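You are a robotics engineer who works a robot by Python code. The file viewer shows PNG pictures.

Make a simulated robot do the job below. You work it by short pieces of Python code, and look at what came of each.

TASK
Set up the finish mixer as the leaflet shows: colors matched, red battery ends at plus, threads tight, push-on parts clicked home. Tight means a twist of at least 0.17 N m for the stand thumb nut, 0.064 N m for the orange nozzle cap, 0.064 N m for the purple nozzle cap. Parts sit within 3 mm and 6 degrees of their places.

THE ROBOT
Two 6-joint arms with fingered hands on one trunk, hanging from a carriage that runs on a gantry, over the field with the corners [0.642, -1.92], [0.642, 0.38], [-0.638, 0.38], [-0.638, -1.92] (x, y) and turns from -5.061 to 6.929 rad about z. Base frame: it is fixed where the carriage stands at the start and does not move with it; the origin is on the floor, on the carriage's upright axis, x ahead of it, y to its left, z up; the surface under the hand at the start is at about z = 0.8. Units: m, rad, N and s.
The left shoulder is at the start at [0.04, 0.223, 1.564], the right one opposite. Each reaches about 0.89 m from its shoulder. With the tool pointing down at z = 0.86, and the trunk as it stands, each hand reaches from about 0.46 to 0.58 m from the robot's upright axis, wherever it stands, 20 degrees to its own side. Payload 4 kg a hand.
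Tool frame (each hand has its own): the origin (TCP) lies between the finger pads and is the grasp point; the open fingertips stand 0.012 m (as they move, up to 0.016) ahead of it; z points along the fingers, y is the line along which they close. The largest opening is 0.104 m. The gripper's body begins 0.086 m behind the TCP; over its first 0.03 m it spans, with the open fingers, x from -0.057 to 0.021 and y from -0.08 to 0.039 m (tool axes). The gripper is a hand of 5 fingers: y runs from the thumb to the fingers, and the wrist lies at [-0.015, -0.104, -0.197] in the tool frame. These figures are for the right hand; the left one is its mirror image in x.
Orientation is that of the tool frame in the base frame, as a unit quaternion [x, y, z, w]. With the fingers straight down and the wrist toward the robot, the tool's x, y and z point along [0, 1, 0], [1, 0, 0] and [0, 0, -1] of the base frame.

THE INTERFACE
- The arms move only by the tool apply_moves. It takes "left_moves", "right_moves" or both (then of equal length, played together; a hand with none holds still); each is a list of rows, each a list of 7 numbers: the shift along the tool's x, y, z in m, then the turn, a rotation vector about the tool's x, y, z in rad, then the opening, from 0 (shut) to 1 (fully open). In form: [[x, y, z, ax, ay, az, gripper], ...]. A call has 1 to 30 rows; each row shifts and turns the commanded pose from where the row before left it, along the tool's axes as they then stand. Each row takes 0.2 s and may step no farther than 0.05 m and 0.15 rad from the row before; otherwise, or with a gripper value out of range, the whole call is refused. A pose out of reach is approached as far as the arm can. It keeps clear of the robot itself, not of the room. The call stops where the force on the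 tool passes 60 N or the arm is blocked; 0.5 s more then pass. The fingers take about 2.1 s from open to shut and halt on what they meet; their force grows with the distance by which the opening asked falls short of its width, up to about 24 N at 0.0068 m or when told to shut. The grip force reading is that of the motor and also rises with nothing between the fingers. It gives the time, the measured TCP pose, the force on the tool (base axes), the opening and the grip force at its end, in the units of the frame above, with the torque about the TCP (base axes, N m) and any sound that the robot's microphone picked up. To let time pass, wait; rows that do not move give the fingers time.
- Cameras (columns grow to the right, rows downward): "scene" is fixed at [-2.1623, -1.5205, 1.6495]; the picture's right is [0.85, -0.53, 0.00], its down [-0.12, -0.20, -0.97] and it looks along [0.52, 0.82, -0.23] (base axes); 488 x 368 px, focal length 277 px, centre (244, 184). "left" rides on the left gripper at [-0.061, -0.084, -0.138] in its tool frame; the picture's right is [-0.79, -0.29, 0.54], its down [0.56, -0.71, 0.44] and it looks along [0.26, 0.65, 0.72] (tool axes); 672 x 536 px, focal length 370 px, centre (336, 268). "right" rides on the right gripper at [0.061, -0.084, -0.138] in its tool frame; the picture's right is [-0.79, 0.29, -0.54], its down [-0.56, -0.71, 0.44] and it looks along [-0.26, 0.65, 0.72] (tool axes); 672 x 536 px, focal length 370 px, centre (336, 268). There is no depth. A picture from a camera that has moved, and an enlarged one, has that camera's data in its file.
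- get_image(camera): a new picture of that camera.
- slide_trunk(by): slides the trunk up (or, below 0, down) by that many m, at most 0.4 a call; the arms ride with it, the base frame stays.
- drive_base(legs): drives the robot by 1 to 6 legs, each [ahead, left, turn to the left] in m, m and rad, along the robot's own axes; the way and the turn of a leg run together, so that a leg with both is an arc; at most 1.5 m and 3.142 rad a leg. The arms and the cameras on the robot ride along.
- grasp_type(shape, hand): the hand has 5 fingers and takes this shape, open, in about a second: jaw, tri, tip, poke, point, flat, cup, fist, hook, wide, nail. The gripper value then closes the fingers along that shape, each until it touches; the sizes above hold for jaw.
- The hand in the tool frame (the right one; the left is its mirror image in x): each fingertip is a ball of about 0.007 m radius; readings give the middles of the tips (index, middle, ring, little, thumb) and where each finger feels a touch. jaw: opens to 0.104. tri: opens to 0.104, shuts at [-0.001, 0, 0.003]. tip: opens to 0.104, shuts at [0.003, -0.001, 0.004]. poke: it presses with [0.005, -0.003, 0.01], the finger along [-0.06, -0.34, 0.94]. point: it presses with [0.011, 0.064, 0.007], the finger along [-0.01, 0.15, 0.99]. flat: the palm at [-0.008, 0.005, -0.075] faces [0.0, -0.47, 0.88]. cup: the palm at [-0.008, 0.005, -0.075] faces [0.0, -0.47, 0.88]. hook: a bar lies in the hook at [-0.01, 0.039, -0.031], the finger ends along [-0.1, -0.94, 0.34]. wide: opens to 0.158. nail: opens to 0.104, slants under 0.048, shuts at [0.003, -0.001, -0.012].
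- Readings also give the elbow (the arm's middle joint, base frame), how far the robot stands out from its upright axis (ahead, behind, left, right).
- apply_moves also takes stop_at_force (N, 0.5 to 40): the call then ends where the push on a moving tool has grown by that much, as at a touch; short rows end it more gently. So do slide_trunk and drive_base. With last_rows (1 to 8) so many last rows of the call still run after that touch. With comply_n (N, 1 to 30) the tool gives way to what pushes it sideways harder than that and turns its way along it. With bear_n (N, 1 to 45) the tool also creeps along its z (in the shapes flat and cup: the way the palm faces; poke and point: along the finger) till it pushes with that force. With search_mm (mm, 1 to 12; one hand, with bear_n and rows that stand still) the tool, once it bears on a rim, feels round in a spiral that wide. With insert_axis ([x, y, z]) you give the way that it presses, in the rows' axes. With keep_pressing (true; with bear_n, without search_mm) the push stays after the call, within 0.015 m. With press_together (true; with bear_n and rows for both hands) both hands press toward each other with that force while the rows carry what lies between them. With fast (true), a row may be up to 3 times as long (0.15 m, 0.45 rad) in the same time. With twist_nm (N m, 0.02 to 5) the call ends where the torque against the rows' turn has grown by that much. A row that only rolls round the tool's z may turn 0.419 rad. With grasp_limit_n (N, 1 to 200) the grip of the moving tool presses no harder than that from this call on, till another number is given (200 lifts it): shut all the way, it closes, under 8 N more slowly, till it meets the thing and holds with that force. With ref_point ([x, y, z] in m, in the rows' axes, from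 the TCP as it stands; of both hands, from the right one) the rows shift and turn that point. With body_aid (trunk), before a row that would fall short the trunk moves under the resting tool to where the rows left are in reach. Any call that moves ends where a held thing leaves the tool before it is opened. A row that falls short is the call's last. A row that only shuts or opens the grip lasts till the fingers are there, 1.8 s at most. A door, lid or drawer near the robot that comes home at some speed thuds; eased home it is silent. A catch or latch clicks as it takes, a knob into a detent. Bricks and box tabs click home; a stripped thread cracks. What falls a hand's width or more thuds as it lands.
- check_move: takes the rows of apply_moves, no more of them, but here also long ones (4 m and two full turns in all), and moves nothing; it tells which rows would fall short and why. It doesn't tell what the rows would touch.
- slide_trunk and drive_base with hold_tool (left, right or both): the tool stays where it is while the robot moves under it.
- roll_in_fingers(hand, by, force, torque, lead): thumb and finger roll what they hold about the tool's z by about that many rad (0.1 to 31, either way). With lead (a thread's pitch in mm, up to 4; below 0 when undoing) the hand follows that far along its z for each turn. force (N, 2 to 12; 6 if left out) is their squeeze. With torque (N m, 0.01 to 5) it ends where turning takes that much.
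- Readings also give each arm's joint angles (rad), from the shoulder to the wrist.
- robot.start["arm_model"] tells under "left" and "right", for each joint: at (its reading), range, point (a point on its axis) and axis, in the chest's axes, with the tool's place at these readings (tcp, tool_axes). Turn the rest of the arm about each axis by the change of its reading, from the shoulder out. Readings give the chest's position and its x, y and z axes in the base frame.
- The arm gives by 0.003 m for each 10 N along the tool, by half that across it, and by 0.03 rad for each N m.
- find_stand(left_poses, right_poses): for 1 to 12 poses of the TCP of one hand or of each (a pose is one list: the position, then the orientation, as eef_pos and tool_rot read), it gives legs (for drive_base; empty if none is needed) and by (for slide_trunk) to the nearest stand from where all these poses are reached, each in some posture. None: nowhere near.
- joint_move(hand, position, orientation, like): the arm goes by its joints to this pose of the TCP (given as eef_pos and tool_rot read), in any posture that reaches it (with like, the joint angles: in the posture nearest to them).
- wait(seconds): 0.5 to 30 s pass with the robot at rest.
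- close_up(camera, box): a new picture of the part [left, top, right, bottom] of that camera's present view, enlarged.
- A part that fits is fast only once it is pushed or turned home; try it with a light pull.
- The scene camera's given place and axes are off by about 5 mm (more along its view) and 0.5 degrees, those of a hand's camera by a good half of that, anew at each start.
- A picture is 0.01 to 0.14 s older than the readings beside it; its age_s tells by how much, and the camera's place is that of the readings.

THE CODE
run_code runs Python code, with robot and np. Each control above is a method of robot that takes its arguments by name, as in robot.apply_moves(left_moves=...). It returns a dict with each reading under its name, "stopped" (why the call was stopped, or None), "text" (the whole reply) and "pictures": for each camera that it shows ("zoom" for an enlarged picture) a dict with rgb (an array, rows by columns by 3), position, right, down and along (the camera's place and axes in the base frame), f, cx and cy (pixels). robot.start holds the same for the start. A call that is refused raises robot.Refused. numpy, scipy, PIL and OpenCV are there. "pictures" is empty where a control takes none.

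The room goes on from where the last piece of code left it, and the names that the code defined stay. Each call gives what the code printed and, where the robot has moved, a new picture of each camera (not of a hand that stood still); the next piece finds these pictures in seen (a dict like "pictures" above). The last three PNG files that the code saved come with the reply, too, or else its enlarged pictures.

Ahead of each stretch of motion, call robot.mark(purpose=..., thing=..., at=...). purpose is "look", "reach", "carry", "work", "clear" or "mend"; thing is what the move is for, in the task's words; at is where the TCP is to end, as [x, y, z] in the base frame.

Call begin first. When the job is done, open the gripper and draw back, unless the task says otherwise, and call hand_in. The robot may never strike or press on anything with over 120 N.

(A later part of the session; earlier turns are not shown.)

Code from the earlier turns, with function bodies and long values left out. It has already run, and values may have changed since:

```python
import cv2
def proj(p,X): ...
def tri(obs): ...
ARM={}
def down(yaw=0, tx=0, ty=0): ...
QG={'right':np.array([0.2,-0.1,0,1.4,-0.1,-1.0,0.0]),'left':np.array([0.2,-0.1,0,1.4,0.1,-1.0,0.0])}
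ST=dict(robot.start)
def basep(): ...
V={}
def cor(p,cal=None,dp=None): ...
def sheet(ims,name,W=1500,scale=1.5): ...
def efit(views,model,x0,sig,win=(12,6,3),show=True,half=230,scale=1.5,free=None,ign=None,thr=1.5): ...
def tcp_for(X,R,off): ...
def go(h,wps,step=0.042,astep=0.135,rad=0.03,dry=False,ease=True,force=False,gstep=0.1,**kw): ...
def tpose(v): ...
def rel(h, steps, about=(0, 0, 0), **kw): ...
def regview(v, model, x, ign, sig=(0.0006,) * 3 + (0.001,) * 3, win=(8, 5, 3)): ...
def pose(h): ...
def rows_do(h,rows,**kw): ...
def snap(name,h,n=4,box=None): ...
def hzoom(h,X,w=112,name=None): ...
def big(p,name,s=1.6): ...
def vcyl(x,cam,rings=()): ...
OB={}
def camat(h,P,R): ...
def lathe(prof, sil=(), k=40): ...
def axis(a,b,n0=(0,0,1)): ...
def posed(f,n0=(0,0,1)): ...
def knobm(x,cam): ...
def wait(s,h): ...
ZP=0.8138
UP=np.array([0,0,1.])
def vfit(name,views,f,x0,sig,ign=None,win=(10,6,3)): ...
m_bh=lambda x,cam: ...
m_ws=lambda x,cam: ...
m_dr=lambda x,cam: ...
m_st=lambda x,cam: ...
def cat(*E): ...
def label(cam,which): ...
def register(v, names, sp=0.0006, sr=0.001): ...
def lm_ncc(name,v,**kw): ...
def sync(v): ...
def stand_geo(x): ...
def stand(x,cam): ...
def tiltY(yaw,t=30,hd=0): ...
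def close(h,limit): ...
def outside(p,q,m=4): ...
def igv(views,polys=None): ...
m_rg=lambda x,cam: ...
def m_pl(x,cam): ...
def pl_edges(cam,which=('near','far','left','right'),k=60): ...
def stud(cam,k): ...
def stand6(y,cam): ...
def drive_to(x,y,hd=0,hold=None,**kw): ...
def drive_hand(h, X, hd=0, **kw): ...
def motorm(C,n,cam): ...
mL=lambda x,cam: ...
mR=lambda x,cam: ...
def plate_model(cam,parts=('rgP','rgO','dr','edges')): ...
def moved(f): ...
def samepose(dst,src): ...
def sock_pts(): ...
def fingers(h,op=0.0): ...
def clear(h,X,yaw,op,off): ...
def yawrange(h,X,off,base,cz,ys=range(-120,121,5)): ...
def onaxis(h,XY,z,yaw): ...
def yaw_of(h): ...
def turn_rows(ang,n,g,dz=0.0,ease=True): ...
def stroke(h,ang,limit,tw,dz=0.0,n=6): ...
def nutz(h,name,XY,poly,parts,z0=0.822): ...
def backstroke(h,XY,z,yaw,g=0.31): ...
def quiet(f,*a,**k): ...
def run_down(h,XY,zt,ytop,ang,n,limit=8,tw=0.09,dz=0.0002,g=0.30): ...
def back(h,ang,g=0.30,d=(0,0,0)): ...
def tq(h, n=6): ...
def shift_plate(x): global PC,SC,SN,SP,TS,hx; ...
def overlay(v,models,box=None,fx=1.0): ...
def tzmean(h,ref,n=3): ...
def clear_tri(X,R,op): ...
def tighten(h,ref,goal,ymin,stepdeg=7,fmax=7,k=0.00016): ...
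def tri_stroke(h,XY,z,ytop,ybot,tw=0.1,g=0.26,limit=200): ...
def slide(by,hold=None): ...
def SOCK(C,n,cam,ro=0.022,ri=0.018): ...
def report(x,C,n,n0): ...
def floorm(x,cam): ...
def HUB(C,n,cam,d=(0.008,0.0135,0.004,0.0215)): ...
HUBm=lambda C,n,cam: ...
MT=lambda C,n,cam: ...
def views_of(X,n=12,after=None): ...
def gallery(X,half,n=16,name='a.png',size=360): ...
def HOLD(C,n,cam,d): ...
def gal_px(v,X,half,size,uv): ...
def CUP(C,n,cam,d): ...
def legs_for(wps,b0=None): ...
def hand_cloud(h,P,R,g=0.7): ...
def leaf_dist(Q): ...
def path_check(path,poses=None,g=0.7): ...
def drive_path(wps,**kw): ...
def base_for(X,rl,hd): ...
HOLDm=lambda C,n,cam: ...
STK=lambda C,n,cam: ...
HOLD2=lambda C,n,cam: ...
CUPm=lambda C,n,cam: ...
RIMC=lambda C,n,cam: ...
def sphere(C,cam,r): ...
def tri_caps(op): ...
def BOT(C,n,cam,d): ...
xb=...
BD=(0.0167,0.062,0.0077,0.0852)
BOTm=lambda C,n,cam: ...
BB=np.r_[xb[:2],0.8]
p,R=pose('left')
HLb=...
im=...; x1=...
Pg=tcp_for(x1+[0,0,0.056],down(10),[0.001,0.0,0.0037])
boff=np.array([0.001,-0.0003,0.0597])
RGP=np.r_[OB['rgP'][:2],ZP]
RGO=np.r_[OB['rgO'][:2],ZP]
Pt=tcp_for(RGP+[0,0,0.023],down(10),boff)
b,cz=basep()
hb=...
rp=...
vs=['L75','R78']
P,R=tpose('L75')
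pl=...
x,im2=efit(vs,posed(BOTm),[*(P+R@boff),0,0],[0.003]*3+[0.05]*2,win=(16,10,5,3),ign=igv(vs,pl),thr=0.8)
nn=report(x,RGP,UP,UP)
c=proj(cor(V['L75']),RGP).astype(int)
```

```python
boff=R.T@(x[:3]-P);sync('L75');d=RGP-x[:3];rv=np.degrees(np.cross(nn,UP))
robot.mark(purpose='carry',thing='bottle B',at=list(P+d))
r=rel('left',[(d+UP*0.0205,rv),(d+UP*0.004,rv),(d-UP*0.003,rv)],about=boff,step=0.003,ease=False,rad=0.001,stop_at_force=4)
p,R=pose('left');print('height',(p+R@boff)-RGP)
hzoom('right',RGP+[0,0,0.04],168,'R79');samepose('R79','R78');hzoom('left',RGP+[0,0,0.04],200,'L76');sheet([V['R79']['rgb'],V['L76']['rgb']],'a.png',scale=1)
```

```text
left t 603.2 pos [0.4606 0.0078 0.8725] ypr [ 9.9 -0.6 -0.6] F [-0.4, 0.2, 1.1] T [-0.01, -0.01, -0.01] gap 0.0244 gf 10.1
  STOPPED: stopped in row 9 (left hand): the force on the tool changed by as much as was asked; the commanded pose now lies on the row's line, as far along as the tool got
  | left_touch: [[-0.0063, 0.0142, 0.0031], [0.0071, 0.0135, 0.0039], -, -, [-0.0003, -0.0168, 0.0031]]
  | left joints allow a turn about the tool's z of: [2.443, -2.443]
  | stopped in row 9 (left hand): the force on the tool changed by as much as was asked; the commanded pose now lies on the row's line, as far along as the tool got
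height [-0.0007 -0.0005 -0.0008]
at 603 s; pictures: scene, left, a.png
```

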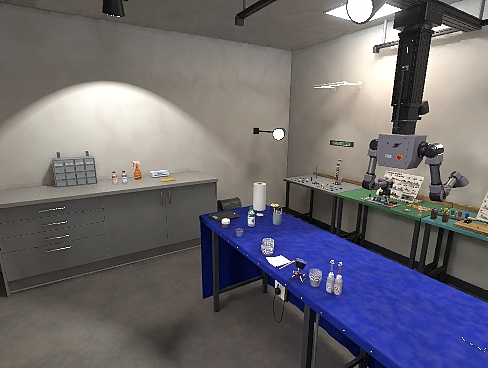

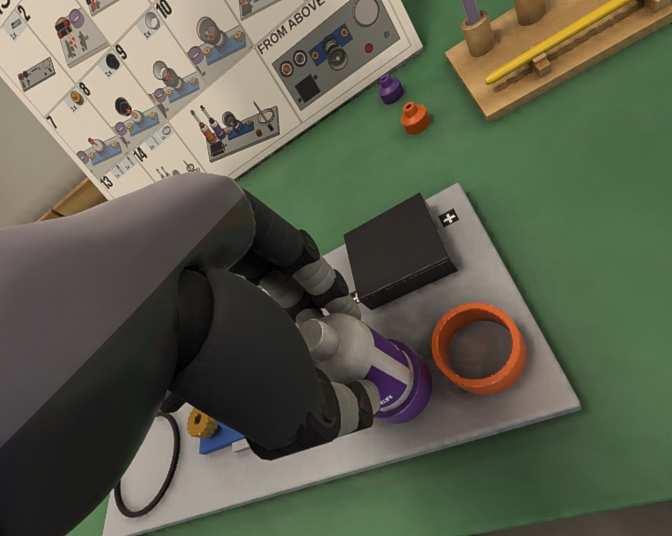

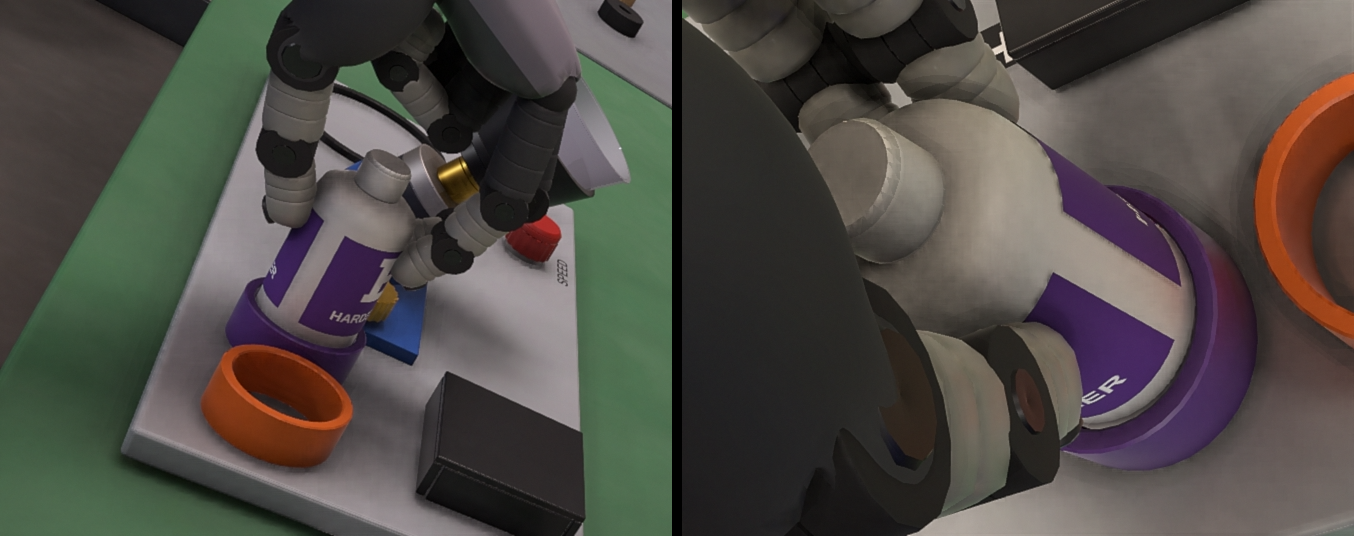

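```python
snap('R80','right');samepose('R80','R78')
X,e=tri([(cor(V['R80']),88*4,353*4),gal_px('R22',np.array([0.425,-0.32,0.84]),0.06,240,(163,82)),gal_px('L16',np.array([0.425,-0.32,0.84]),0.06,240,(33,58))]);print(X,e)
xa,im=efit(['R80','R22','L16'],lambda x,cam:BOTm(np.r_[x,0.8],UP,cam),X[:2],[0.004,0.004],win=(20,12,6,3));print(xa);sheet(im,'a.png',scale=0.7)
BA=np.r_[xa,0.8]
p,R=pose('left')
robot.mark(purpose='clear',thing='bottle B',at=list(p+[0,0,0.06]))
rows_do('left',[[0,0,0,0,0,0,0.46]]);assert ST['left_finger_gap']>0.042
rel('left',[([0,0,0.06],0,0.5)],step=0.03)
Pg=tcp_for(BA+[0,0,0.056],down(10),[0.001,-0.0005,0.0037])
robot.mark(purpose='reach',thing='bottle A',at=list(Pg))
drive_hand('left',Pg)
go('left',[(Pg+[0,0,0.045],down(10),0.5)])
snap('L77','left');big(V['L77'],'b.png',0.5)
```

```text
[ 0.4406 -0.3255  0.8841] [0.0009374591641594718, 0.000663647304122371, 0.000304738235952966]
[ 0.4408 -0.3264]
left t 605.5 pos [0.4603 0.0074 0.8727] ypr [ 9.9 -0.6 -0.6] F [0.8, 0.2, -0.2] T [0.0, 0.03, -0.03] gap 0.0475 gf 0.0
  | left_mean force: [-0.2, 0.05, 0.39]
  | right_mean force: [-0.04, -0.12, 0.06]
  | left joints allow a turn about the tool's z of: [2.443, -2.443]
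left t 606.3 pos [0.4604 0.0079 0.9329] ypr [ 9.9 -0.6 -0.5] F [-0.1, 0.1, 0.2] T [0.03, 0.01, -0.01] gap 0.0503 gf 0.0
  | left joints allow a turn about the tool's z of: [2.094, -1.92]
base [ 0.0216 -0.6367 -0.0056] 1.4266 None L [ 0.4425 -0.3352  0.9333] R [ 0.489 -0.758  1.031]
left t 609.5 pos [ 0.4411 -0.3274  0.9045] ypr [ 9.9  0.1 -0. ] F [0.3, 0.4, 0.4] T [-0.01, -0.02, -0.03] gap 0.0508 gf 0.0
  | left joints allow a turn about the tool's z of: [2.094, -2.094]
at 609 s; pictures: scene, right, left, a.png, b.png
```

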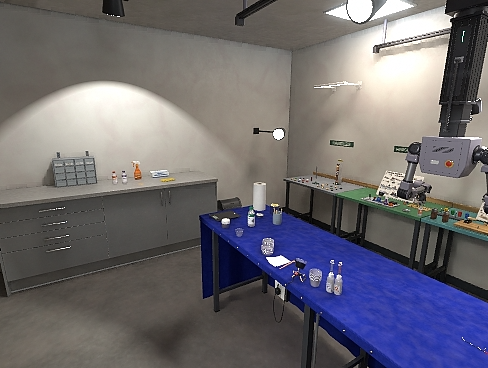

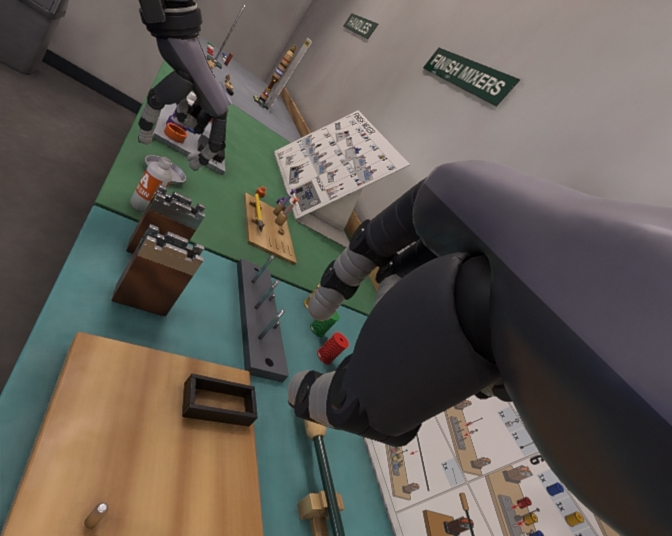

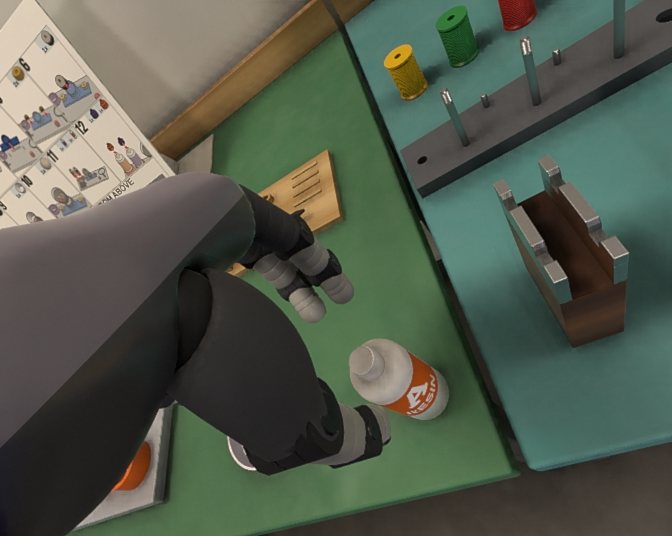

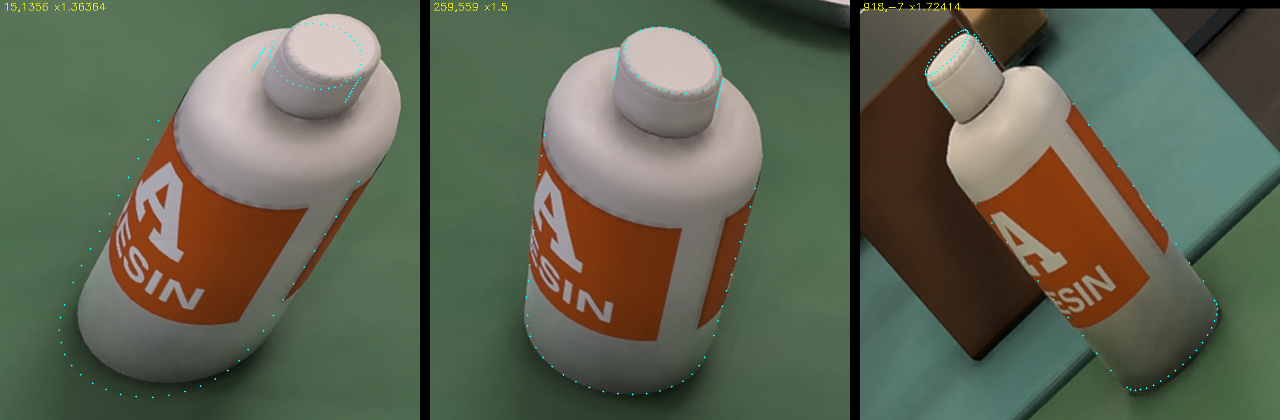

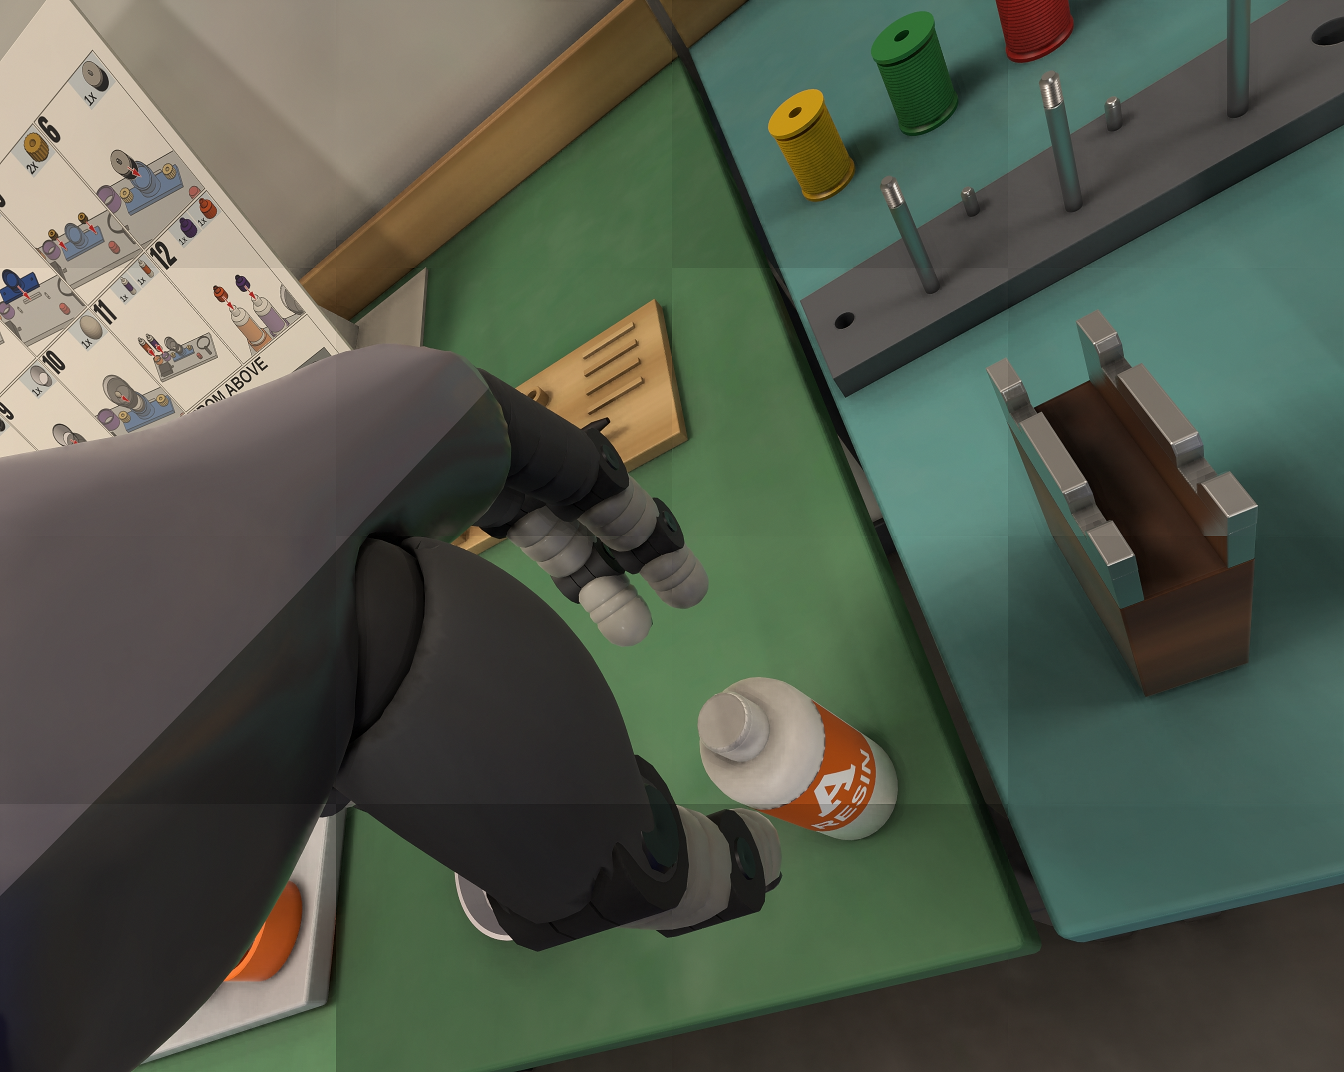

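```python
x1,im=efit(['L77'],lambda x,cam:BOTm(np.asarray(x),UP,cam),BA,[0.003,0.003,0.0004],win=(14,8,4,3),ign=igv(['L77'],{'L77':[HLb]}));print(x1);sheet(im,'a.png',scale=0.7)
assert np.linalg.norm(x1-BA)<0.004
Pg=tcp_for(x1+[0,0,0.057],down(10),[0.001,-0.0005,0.0037])
go('left',[(Pg+[0,0,0.02],down(10),0.48),(Pg,down(10),0.44)],step=0.012,rad=0.005,stop_at_force=2)
close('left',10)
boff=np.array([0.0014,-0.0014,0.0605])
Pt=tcp_for(RGO+[0,0,0.023],down(10),boff)
robot.mark(purpose='carry',thing='bottle A',at=list(Pt-[0,0,0.023]))
go('left',[(np.r_[Pg[:2],Pt[2]+0.016],down(10),0.0)],step=0.03)
drive_hand('left',Pt-[0,0.004,0])
go('left',[(Pt,down(10),0.0)],step=0.015,stop_at_force=3)
snap('L78','left');hzoom('right',RGO+[0,0,0.04],168,'R81')
big(V['L78'],'b.png',0.5);big(V['R81'],'c.png',1.4)
```

```text
[ 0.4422 -0.3265  0.8004]
left t 611.7 pos [ 0.4433 -0.3277  0.8611] ypr [9.9 0.1 0. ] F [-0.5, 0.1, 0.1] T [-0.01, 0.03, 0.01] gap 0.0453 gf 0.1
  | left joints allow a turn about the tool's z of: [2.443, -2.443]
left t 613.8 pos [ 0.4435 -0.3281  0.8611] ypr [9.8 0.1 0. ] F [-0.1, 0.3, 0.5] T [0.02, -0.02, 0.01] gap 0.0278 gf 7.7
  | left_mean force: [0.08, 0.02, 0.07]
  | left_touch: [[-0.0055, 0.0133, 0.0028], [0.0087, 0.0132, 0.0041], -, -, [-0.0002, -0.0167, 0.0029]]
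  | right_mean force: [0.06, 0.06, -0.3]
  | left joints allow a turn about the tool's z of: [2.443, -2.443]
  tips [-0.0069, 0.0185, 0.0028] [0.0105, 0.0195, 0.0038] [0.0001, -0.022, 0.003]
left t 614.9 pos [ 0.4427 -0.3275  0.9132] ypr [10.2  0.  -0. ] F [-0.1, 0.4, -0.4] T [-0.01, 0.0, 0.0] gap 0.0257 gf 9.6
  | left_touch: [[-0.0046, 0.0143, 0.0043], [0.0094, 0.0138, 0.0044], -, -, [-0.0005, -0.0165, 0.0034]]
  | left joints allow a turn about the tool's z of: [2.094, -2.094]
base [ 0.0411 -0.3542 -0.003 ] 1.4273 None L [ 0.4614 -0.0449  0.9123] R [ 0.5089 -0.476   1.0311]
left t 618.2 pos [ 0.4627 -0.0424  0.8977] ypr [10.   0.1  0. ] F [-0.1, 0.4, -1.2] T [0.02, 0.04, -0.01] gap 0.0255 gf 10.0
  | left_touch: [[-0.0044, 0.0143, 0.0043], [0.0097, 0.0136, 0.0031], -, -, [0.0, -0.0168, 0.0026]]
  | left joints allow a turn about the tool's z of: [2.269, -2.094]
at 618 s; pictures: scene, right, left, a.png, b.png, c.png
```

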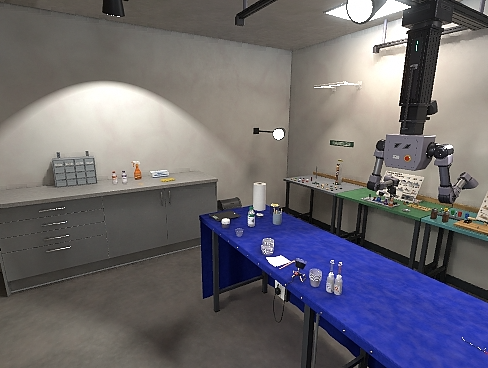

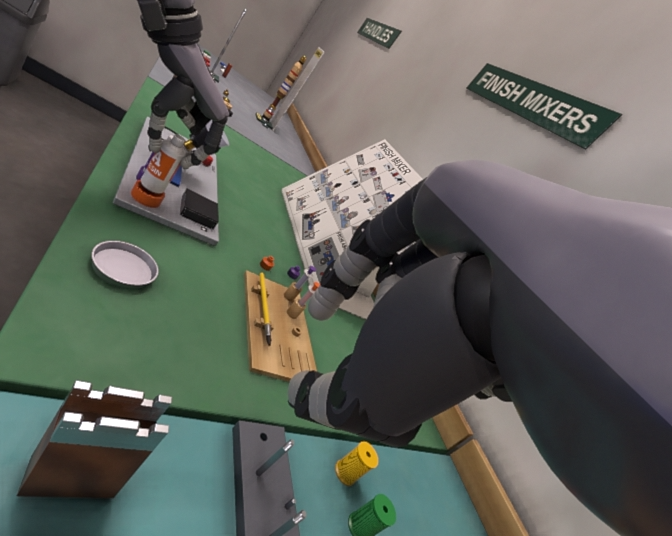

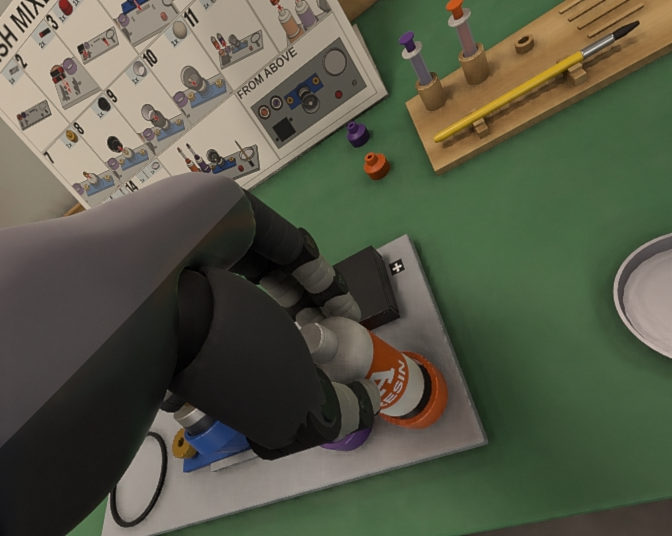

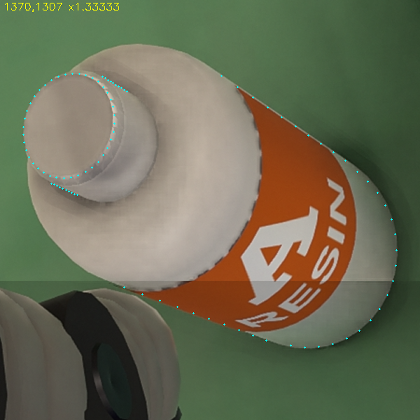

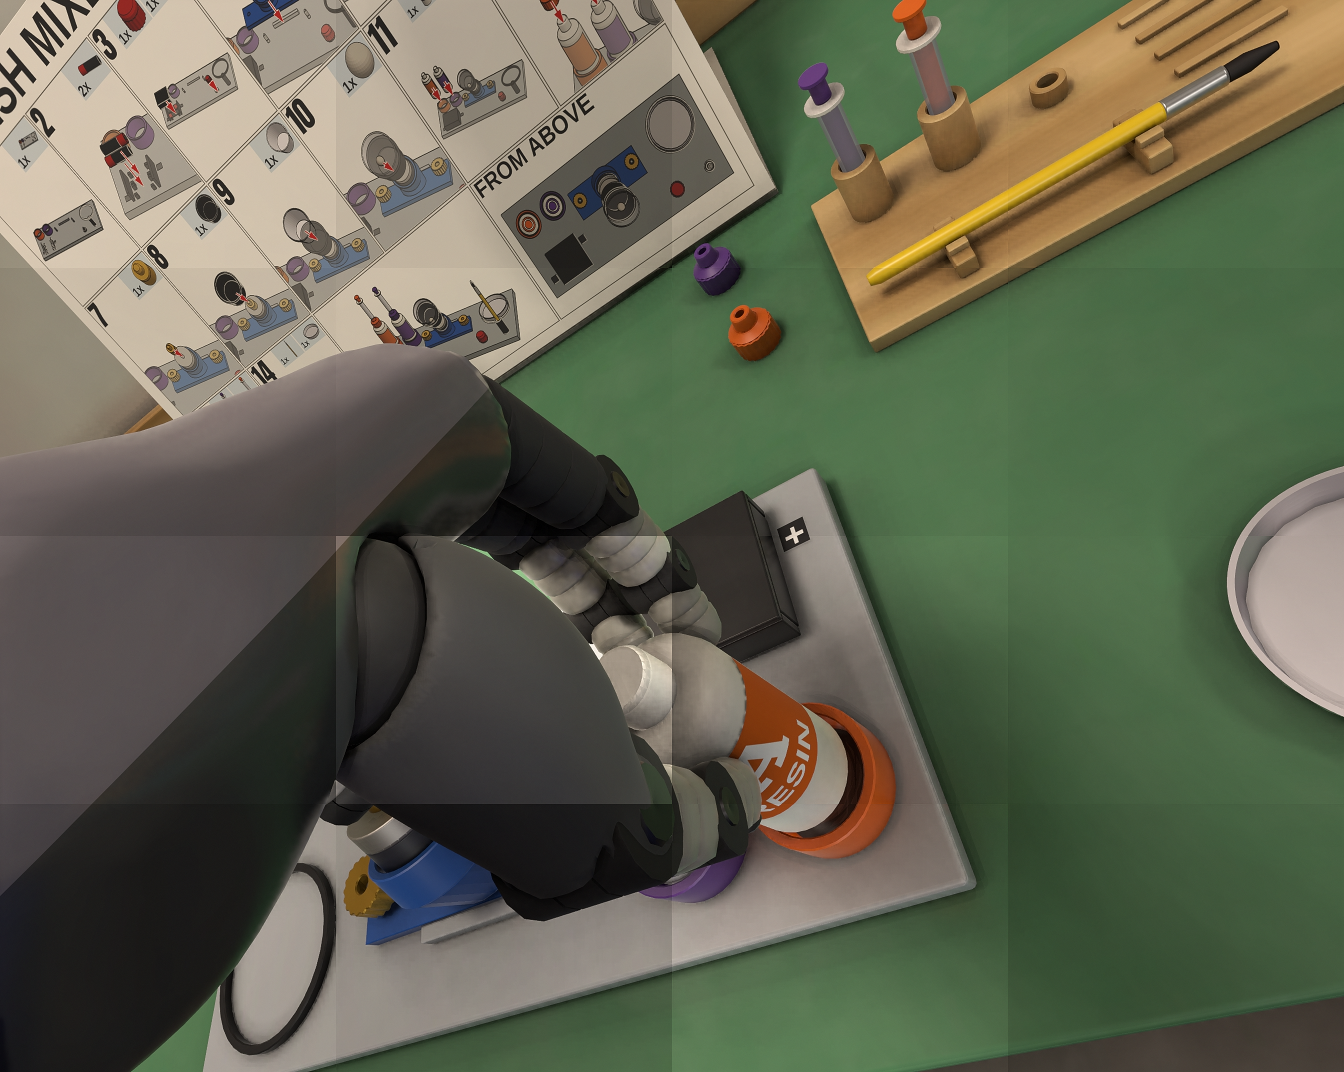

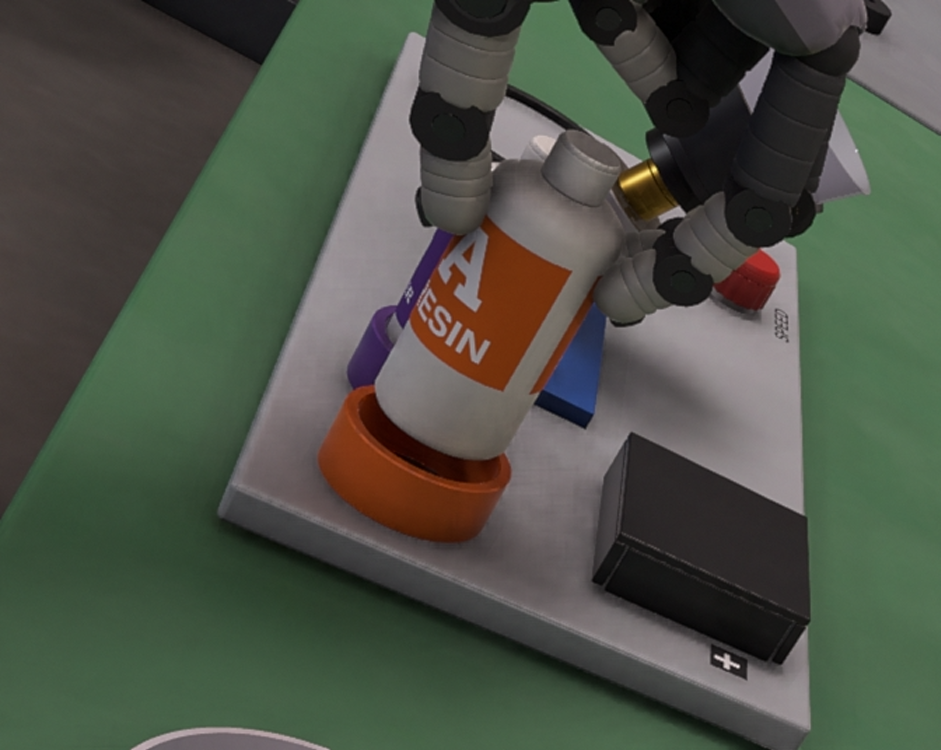

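```python
regview('L78',lambda x,cam:plate_model(cam,('rgO','dr','edges','R')),None,igv(['L78'],{'L78':[hb]}),win=(14,8,4))
regview('R81',lambda x,cam:plate_model(cam,('rgO','edges','R')),None,igv(['R81'],{'R81':[rp]}),win=(10,6,3))
vs=['L78','R81'];P,R=tpose('L78');pl={'L78':pl['L75'],'R81':pl['R78']}
x,im2=efit(vs,posed(BOTm),[*(P+R@boff),0,0],[0.003]*3+[0.05]*2,win=(16,10,5,3),ign=igv(vs,pl),thr=0.8)
nn=report(x,RGO,UP,UP);print(R.T@(x[:3]-P))
c=proj(cor(V['L78']),RGO).astype(int)
sheet(im2+[overlay('L78',[lambda c:m_rg(OB['rgO'],c)],(c[0]-220,c[1]-220,c[0]+220,c[1]+220),1.3),overlay('R81',[lambda c:m_rg(OB['rgO'],c)],(180,230,420,470),2.4)],'a.png',scale=0.9)
```

```text
L78 dp [0.6362 0.414  0.3819 3.0104 0.1604 4.5912]
R81 dp [ 1.5919  3.0597 -0.5691 -3.276  -0.9462  0.7063]
along 23.1 mm lateral [-0.131   0.8838  0.    ] tilt deg [ 0.0081 -0.8436  0.    ]
[ 0.0021 -0.0019  0.0611]
at 618 s; pictures: a.png
```

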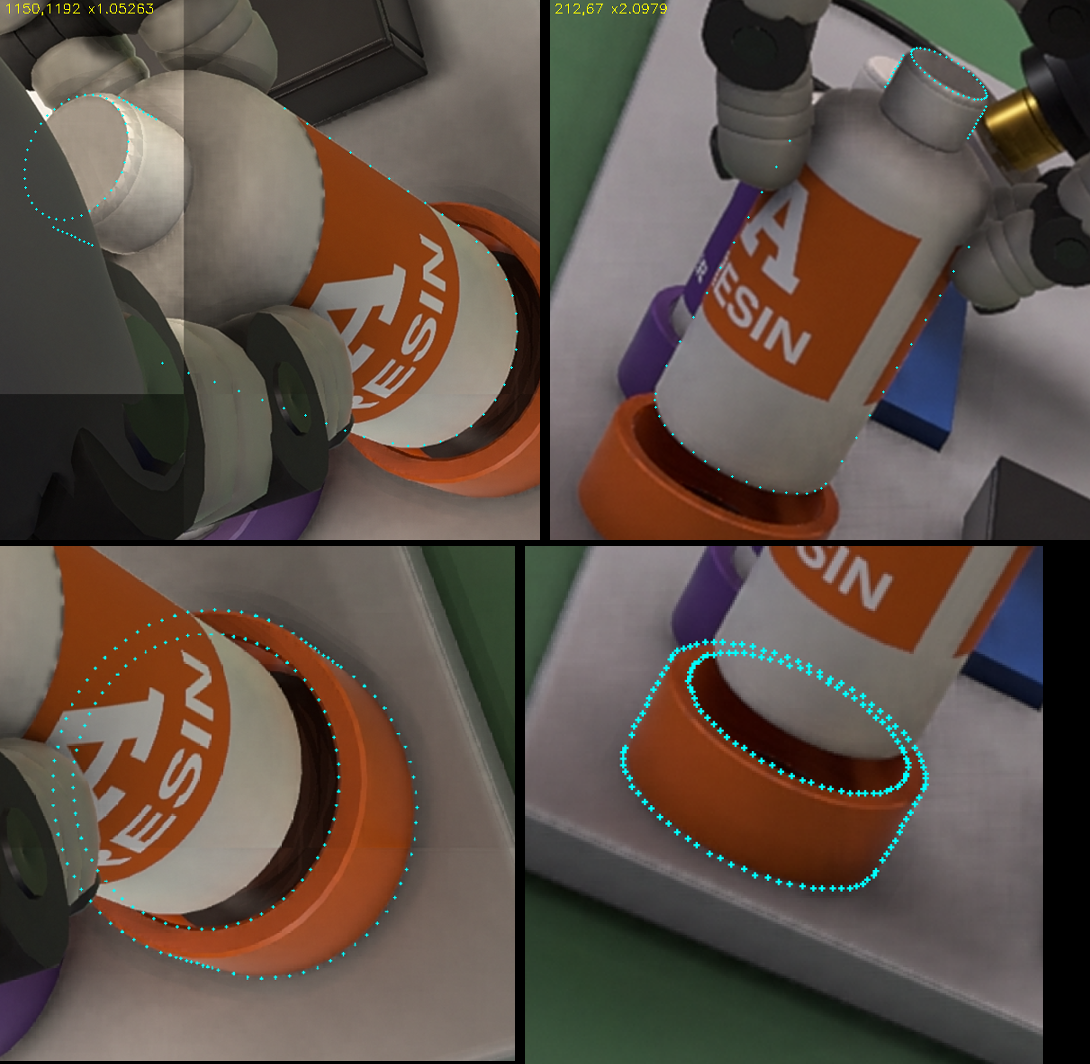

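```python
boff=R.T@(x[:3]-P);sync('L78');d=RGO-x[:3];rv=np.degrees(np.cross(nn,UP))
robot.mark(purpose='carry',thing='bottle A',at=list(P+d))
r=rel('left',[(d+UP*0.0205,rv),(d+UP*0.004,rv),(d-UP*0.003,rv)],about=boff,step=0.003,ease=False,rad=0.001,stop_at_force=4)
p,R=pose('left');print('height',(p+R@boff)-RGO)
hzoom('right',RGO+[0,0,0.04],168,'R82');samepose('R82','R81');hzoom('left',RGO+[0,0,0.04],200,'L79');sheet([V['R82']['rgb'],V['L79']['rgb']],'a.png',scale=1)
print(QG,ARM['left']['range'] if 'range' in ARM['left'] else ARM['left'].keys())
```

```text
left t 620.7 pos [ 0.4613 -0.0438  0.875 ] ypr [10.  -0.9 -0.3] F [0.6, -0.2, 1.4] T [-0.03, 0.01, 0.0] gap 0.026 gf 10.2
  STOPPED: stopped in row 9 (left hand): the force on the tool changed by as much as was asked; the commanded pose now lies on the row's line, as far along as the tool got
  | left_touch: [[-0.0051, 0.0135, 0.0038], [0.0101, 0.0143, 0.0034], -, -, [-0.0003, -0.017, 0.0024]]
  | left joints allow a turn about the tool's z of: [2.443, -2.443]
  | stopped in row 9 (left hand): the force on the tool changed by as much as was asked; the commanded pose now lies on the row's line, as far along as the tool got
height [-0.0011 -0.0012  0.0001]
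{'right': array([ 0.2, -0.1,  0. ,  1.4, -0.1, -1. ,  0. ]), 'left': array([ 0.2, -0.1,  0. ,  1.4,  0.1, -1. ,  0. ])} dict_keys(['at', 'rng', 'pt', 'ax', 'tcp', 'R'])
at 621 s; pictures: scene, left, a.png
```

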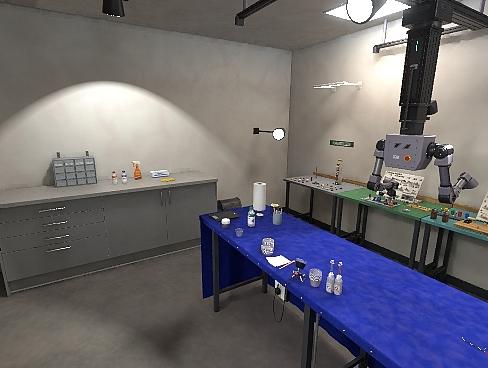

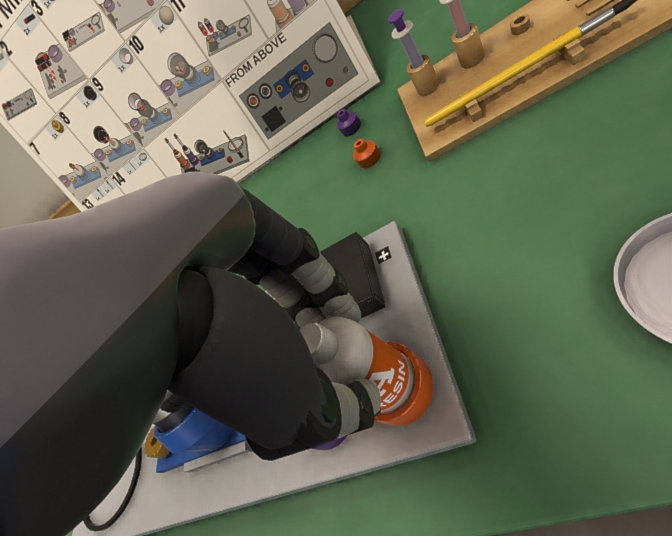

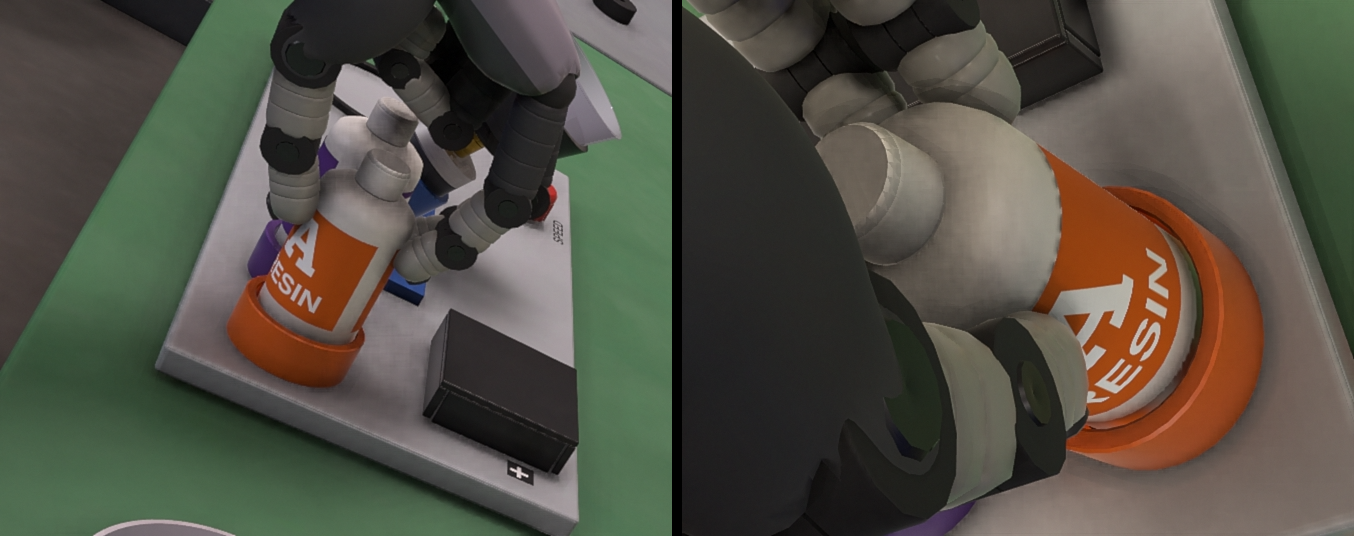

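```python
import inspect, time
print(pose('left'), pose('right'), basep())
print(ST.keys())
```

```text
(array([ 0.4613, -0.0438,  0.875 ]), array([[-0.1735,  0.9847,  0.016 ],
       [ 0.9848,  0.1736, -0.002 ],
       [-0.0047,  0.0154, -0.9999]])) (array([ 0.5089, -0.476 ,  1.0311]), array([[-0.9377,  0.3162,  0.1442],
       [ 0.3475,  0.8491,  0.3978],
       [ 0.0034,  0.4231, -0.9061]])) ((np.float64(0.0412), np.float64(-0.3538), np.float64(-0.0029999910000485996)), np.float64(1.4272))
dict_keys(['stopped', 'text', 't', 'left_eef_pos', 'left_tool_rot', 'left_ft_force', 'left_wrist_torque', 'left_finger_gap', 'left_grip_force', 'left_shape', 'left_fingertips', 'left_joint angles', 'left_elbow', 'right_eef_pos', 'right_tool_rot', 'right_ft_force', 'right_wrist_torque', 'right_finger_gap', 'right_grip_force', 'right_shape', 'right_fingertips', 'right_joint angles', 'right_elbow', 'trunk travel left (down, up)', 'robot x, y, heading', 'stands out', 'chest position', 'chest axes', 'pictures', 'arm_model', "right joints allow a turn about the tool's z of", 'right_touch', 'stopped in row 3 (right hand)', 'right hand out of reach, approached as far as the arm can', 'stopped in row 7 (right hand)', 'stopped in row 5 (right hand)', 'stopped in row 11 (right hand)', 'left_mean force', 'right_mean force', "left joints allow a turn about the tool's z of", 'left_touch', 'heard', 'stopped in row 8 (left hand)', 'stopped in row 5 (left hand)', 'stopped in row 2 (left hand)', 'fingers rolled', 'strokes', 'stopped in row 12 (left hand)', 'stopped in row 3 (left hand)', 'stopped in row 9 (left hand)'])
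at 621 s; pictures: none, as the robot has not moved
```

```python
gallery(np.array([0.70,-0.06,0.81]),0.06,n=12,name='a.png',size=400)
print(list(V.keys()))
s=robot.get_image(camera='scene')['pictures']['scene']['rgb']
from PIL import Image
Image.fromarray(s).resize((976,736)).save('b.png')
```

```text
['L0', 'R0', 'L1', 'R1', 'R2', 'R3', 'L2', 'R4', 'R5', 'L3', 'Z5', 'R6', 'R7', 'R8', 'R9', 'R10', 'R11', 'R12', 'L4', 'R13', 'R14', 'R15', 'R16', 'R17', 'L5', 'L6', 'R18', 'L7', 'R19', 'L8', 'L9', 'R20', 'L10', 'L11', 'R21', 'R22', 'R23', 'L12', 'R24', 'R25', 'L13', 'R26', 'R27', 'L14', 'R28', 'L15', 'R29', 'L16', 'R30', 'R31', 'L17', 'R32', 'L18', 'L19', 'R33', 'R34', 'L20', 'R35', 'L21', 'R36', 'L22', 'R37', 'L23', 'R38', 'R39', 'L24', 'L25', 'L26', 'L27', 'L28', 'L29', 'L30', 'L31', 'L32', 'R40', 'L33', 'L34', 'L35', 'R41', 'L36', 'L37', 'R42', 'R43', 'L38', 'L39', 'L40', 'L41', 'L42', 'L43', 'R44', 'L44', 'L45', 'L46', 'R45', 'L47', 'L48', 'L49', 'R46', 'R47', 'R48', 'L50', 'R49', 'L51', 'R50', 'R51', 'L52', 'R52', 'R53', 'L53', 'L54', 'R54', 'L55', 'R55', 'R56', 'R57', 'L56', 'R58', 'R59', 'L57', 'L58', 'R60', 'L59', 'L60', 'R61', 'R62', 'R63', 'L61', 'L62', 'R64', 'L63', 'R65', 'R66', 'L64', 'L65', 'R67', 'L66', 'L67', 'R68', 'R69', 'R70', 'L68', 'R71', 'R72', 'L69', 'R73', 'L70', 'R74', 'L71', 'L72', 'R75', 'R76', 'L73', 'L74', 'R77', 'L75', 'R78', 'R79', 'L76', 'R80', 'L77', 'L78', 'R81', 'R82', 'L79']
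at 621 s; pictures: a.png, b.png
```

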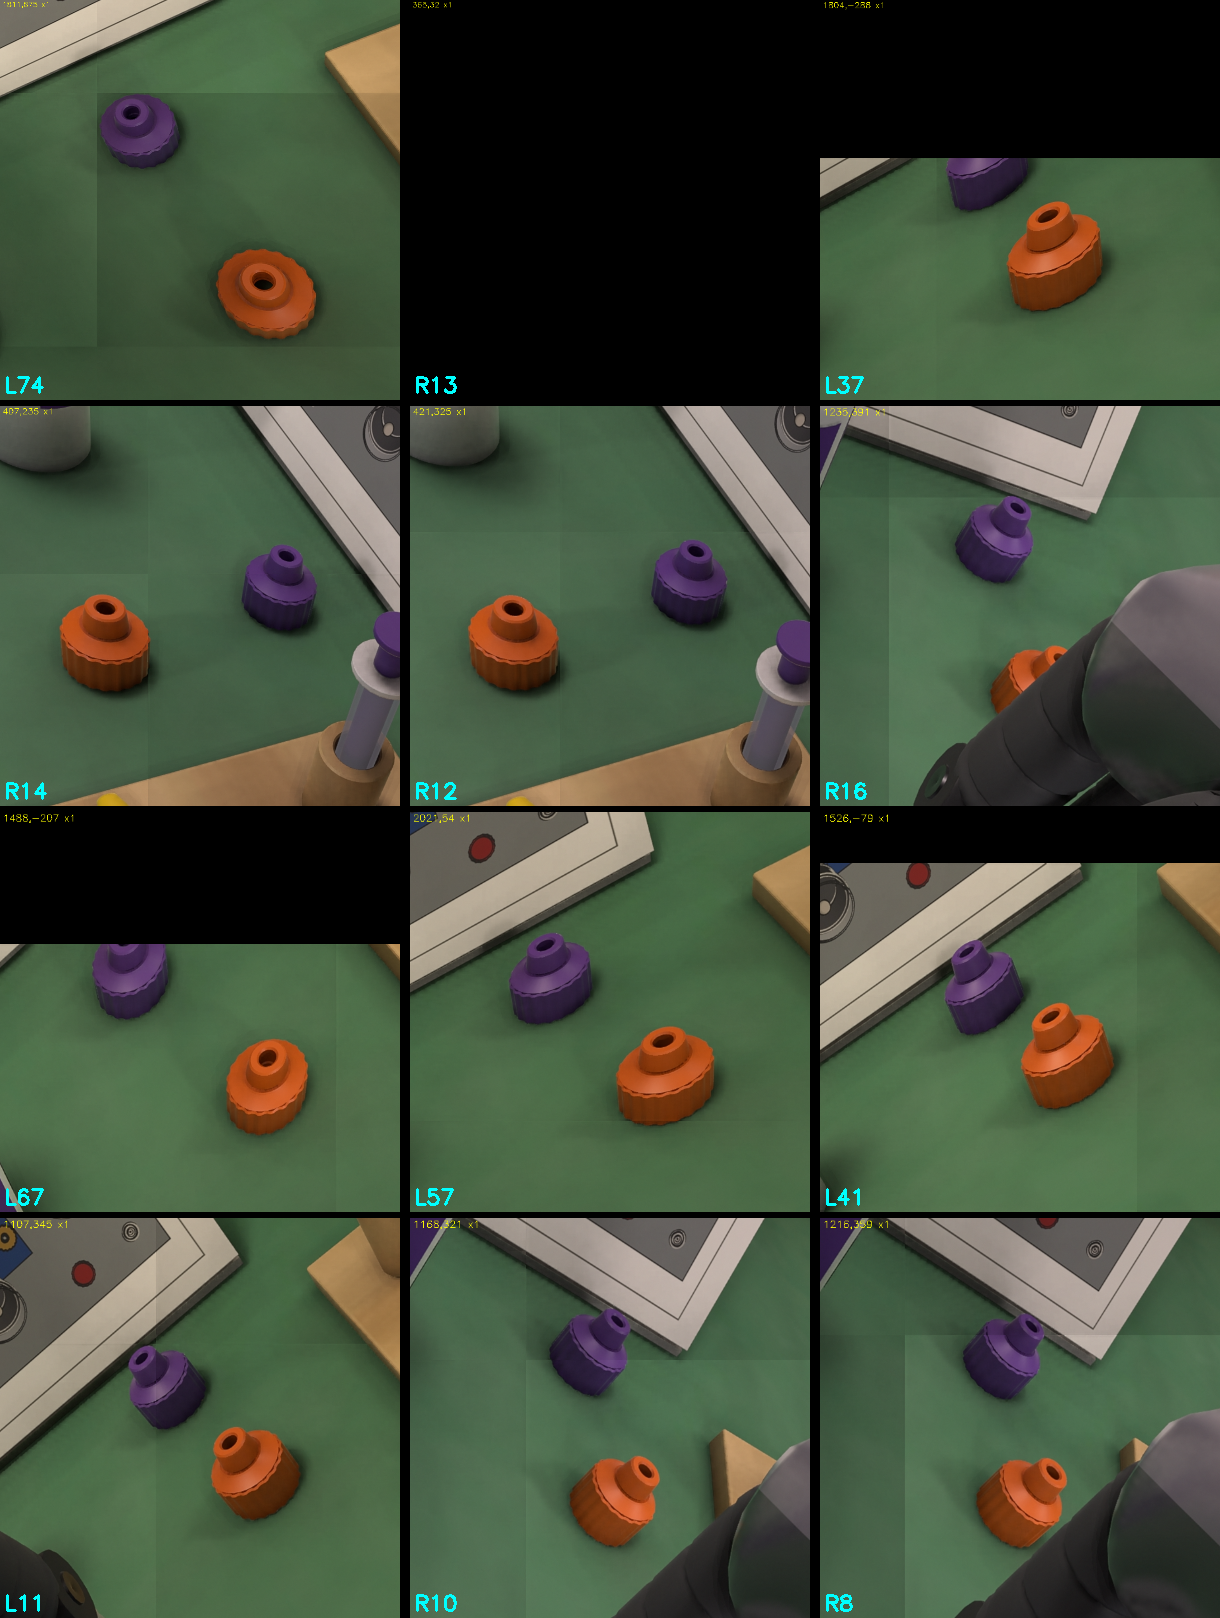

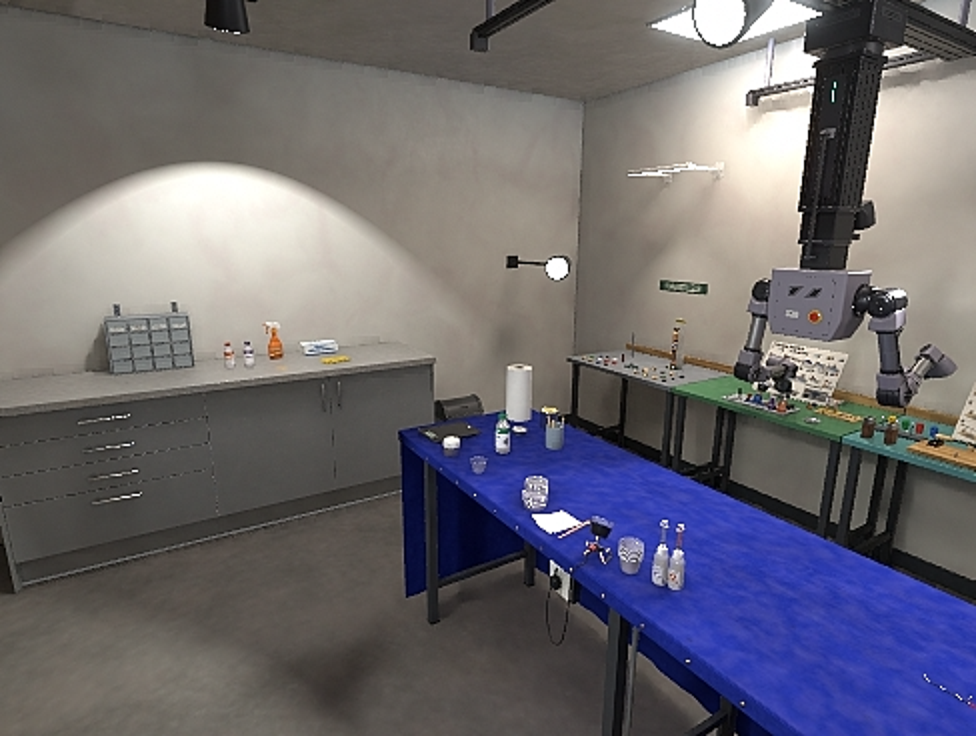

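```python
def leaf_rect(v,s=4500):
    ys=np.arange(0.33,-0.11,-1/s);ds=np.arange(0.31,0,-1/s)
    Y,D=np.meshgrid(ys,ds);Z=0.8+D*np.cos(np.radians(30));X=0.761+0.577*(Z-0.8)
    p=cor(V[v]);q=proj(p,np.c_[X.ravel(),Y.ravel(),Z.ravel()]).reshape(*Y.shape,2).astype(np.float32)
    return cv2.remap(p['rgb'],q[...,0]-0.5,q[...,1]-0.5,cv2.INTER_LINEAR)
print(views_of(np.array([0.80,0.1,0.86]),20))
print(views_of(np.array([0.86,0.1,0.98]),20))
print(views_of(np.array([0.78,0.0,0.84]),20))
```

```text
[(np.float64(7530.340155418081), 'L35'), (np.float64(6948.297600217555), 'L65'), (np.float64(5394.364242549401), 'L60'), (np.float64(5085.0600229620195), 'L74'), (np.float64(4967.996688358188), 'L67'), (np.float64(4620.165020130733), 'R17'), (np.float64(4568.768865426262), 'R1'), (np.float64(4567.493367391439), 'R60'), (np.float64(4532.462037623658), 'R0'), (np.float64(4528.671996787376), 'L13'), (np.float64(4309.446286033564), 'L40'), (np.float64(4278.014724099512), 'L39'), (np.float64(4257.212320461379), 'R11'), (np.float64(4211.1836183392725), 'L20'), (np.float64(4156.729861077464), 'L38'), (np.float64(4123.856367241383), 'L44'), (np.float64(4119.626744843822), 'L11'), (np.float64(4006.249971573806), 'L29'), (np.float64(3997.7210691767946), 'L27'), (np.float64(3996.4491819289547), 'L26')]
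[(np.float64(6158.815026181384), 'L74'), (np.float64(4743.611935024141), 'L11'), (np.float64(4699.630949929541), 'R18'), (np.float64(4697.58185505046), 'R20'), (np.float64(4697.58185505046), 'R19'), (np.float64(4540.680835530746), 'L26'), (np.float64(4527.770884259183), 'R60'), (np.float64(4511.6232208778765), 'L25'), (np.float64(4400.342199861709), 'L69'), (np.float64(4293.26586418099), 'L64'), (np.float64(4201.136989892183), 'L18'), (np.float64(3747.8055484634124), 'L78'), (np.float64(3556.951762247943), 'R54'), (np.float64(3480.849511021462), 'L0'), (np.float64(3233.57528688496), 'R45'), (np.float64(2985.934436580522), 'R67'), (np.float64(2870.3462617733608), 'L77'), (np.float64(2798.920132023777), 'R41'), (np.float64(2542.9214287844316), 'R38'), (np.float64(2428.222214474485), 'R22')]
[(np.float64(8582.426015363253), 'L35'), (np.float64(5750.635444509276), 'L74'), (np.float64(5475.950001417958), 'R60'), (np.float64(5320.309242376042), 'R16'), (np.float64(5212.557892688034), 'R14'), (np.float64(5170.071422530288), 'R10'), (np.float64(5108.791240479554), 'R15'), (np.float64(5060.998874863533), 'R8'), (np.float64(5045.859037965188), 'R9'), (np.float64(5022.092105426691), 'R7'), (np.float64(4923.644922189841), 'R12'), (np.float64(4726.405238452928), 'R6'), (np.float64(4719.138914225096), 'R5'), (np.float64(4701.302160101098), 'L17'), (np.float64(4547.1428930745205), 'L13'), (np.float64(4520.591582055096), 'R18'), (np.float64(4519.9418569525515), 'R20'), (np.float64(4519.9418569525515), 'R19'), (np.float64(4454.684518416265), 'L16'), (np.float64(4448.808365683896), 'L57')]
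at 621 s; pictures: none, as the robot has not moved
```

```python
Image.fromarray(leaf_rect('L11',4000)).save('a.png')
Image.fromarray(leaf_rect('R60',4000)).save('b.png')
```

```text
at 621 s; pictures: a.png, b.png
```

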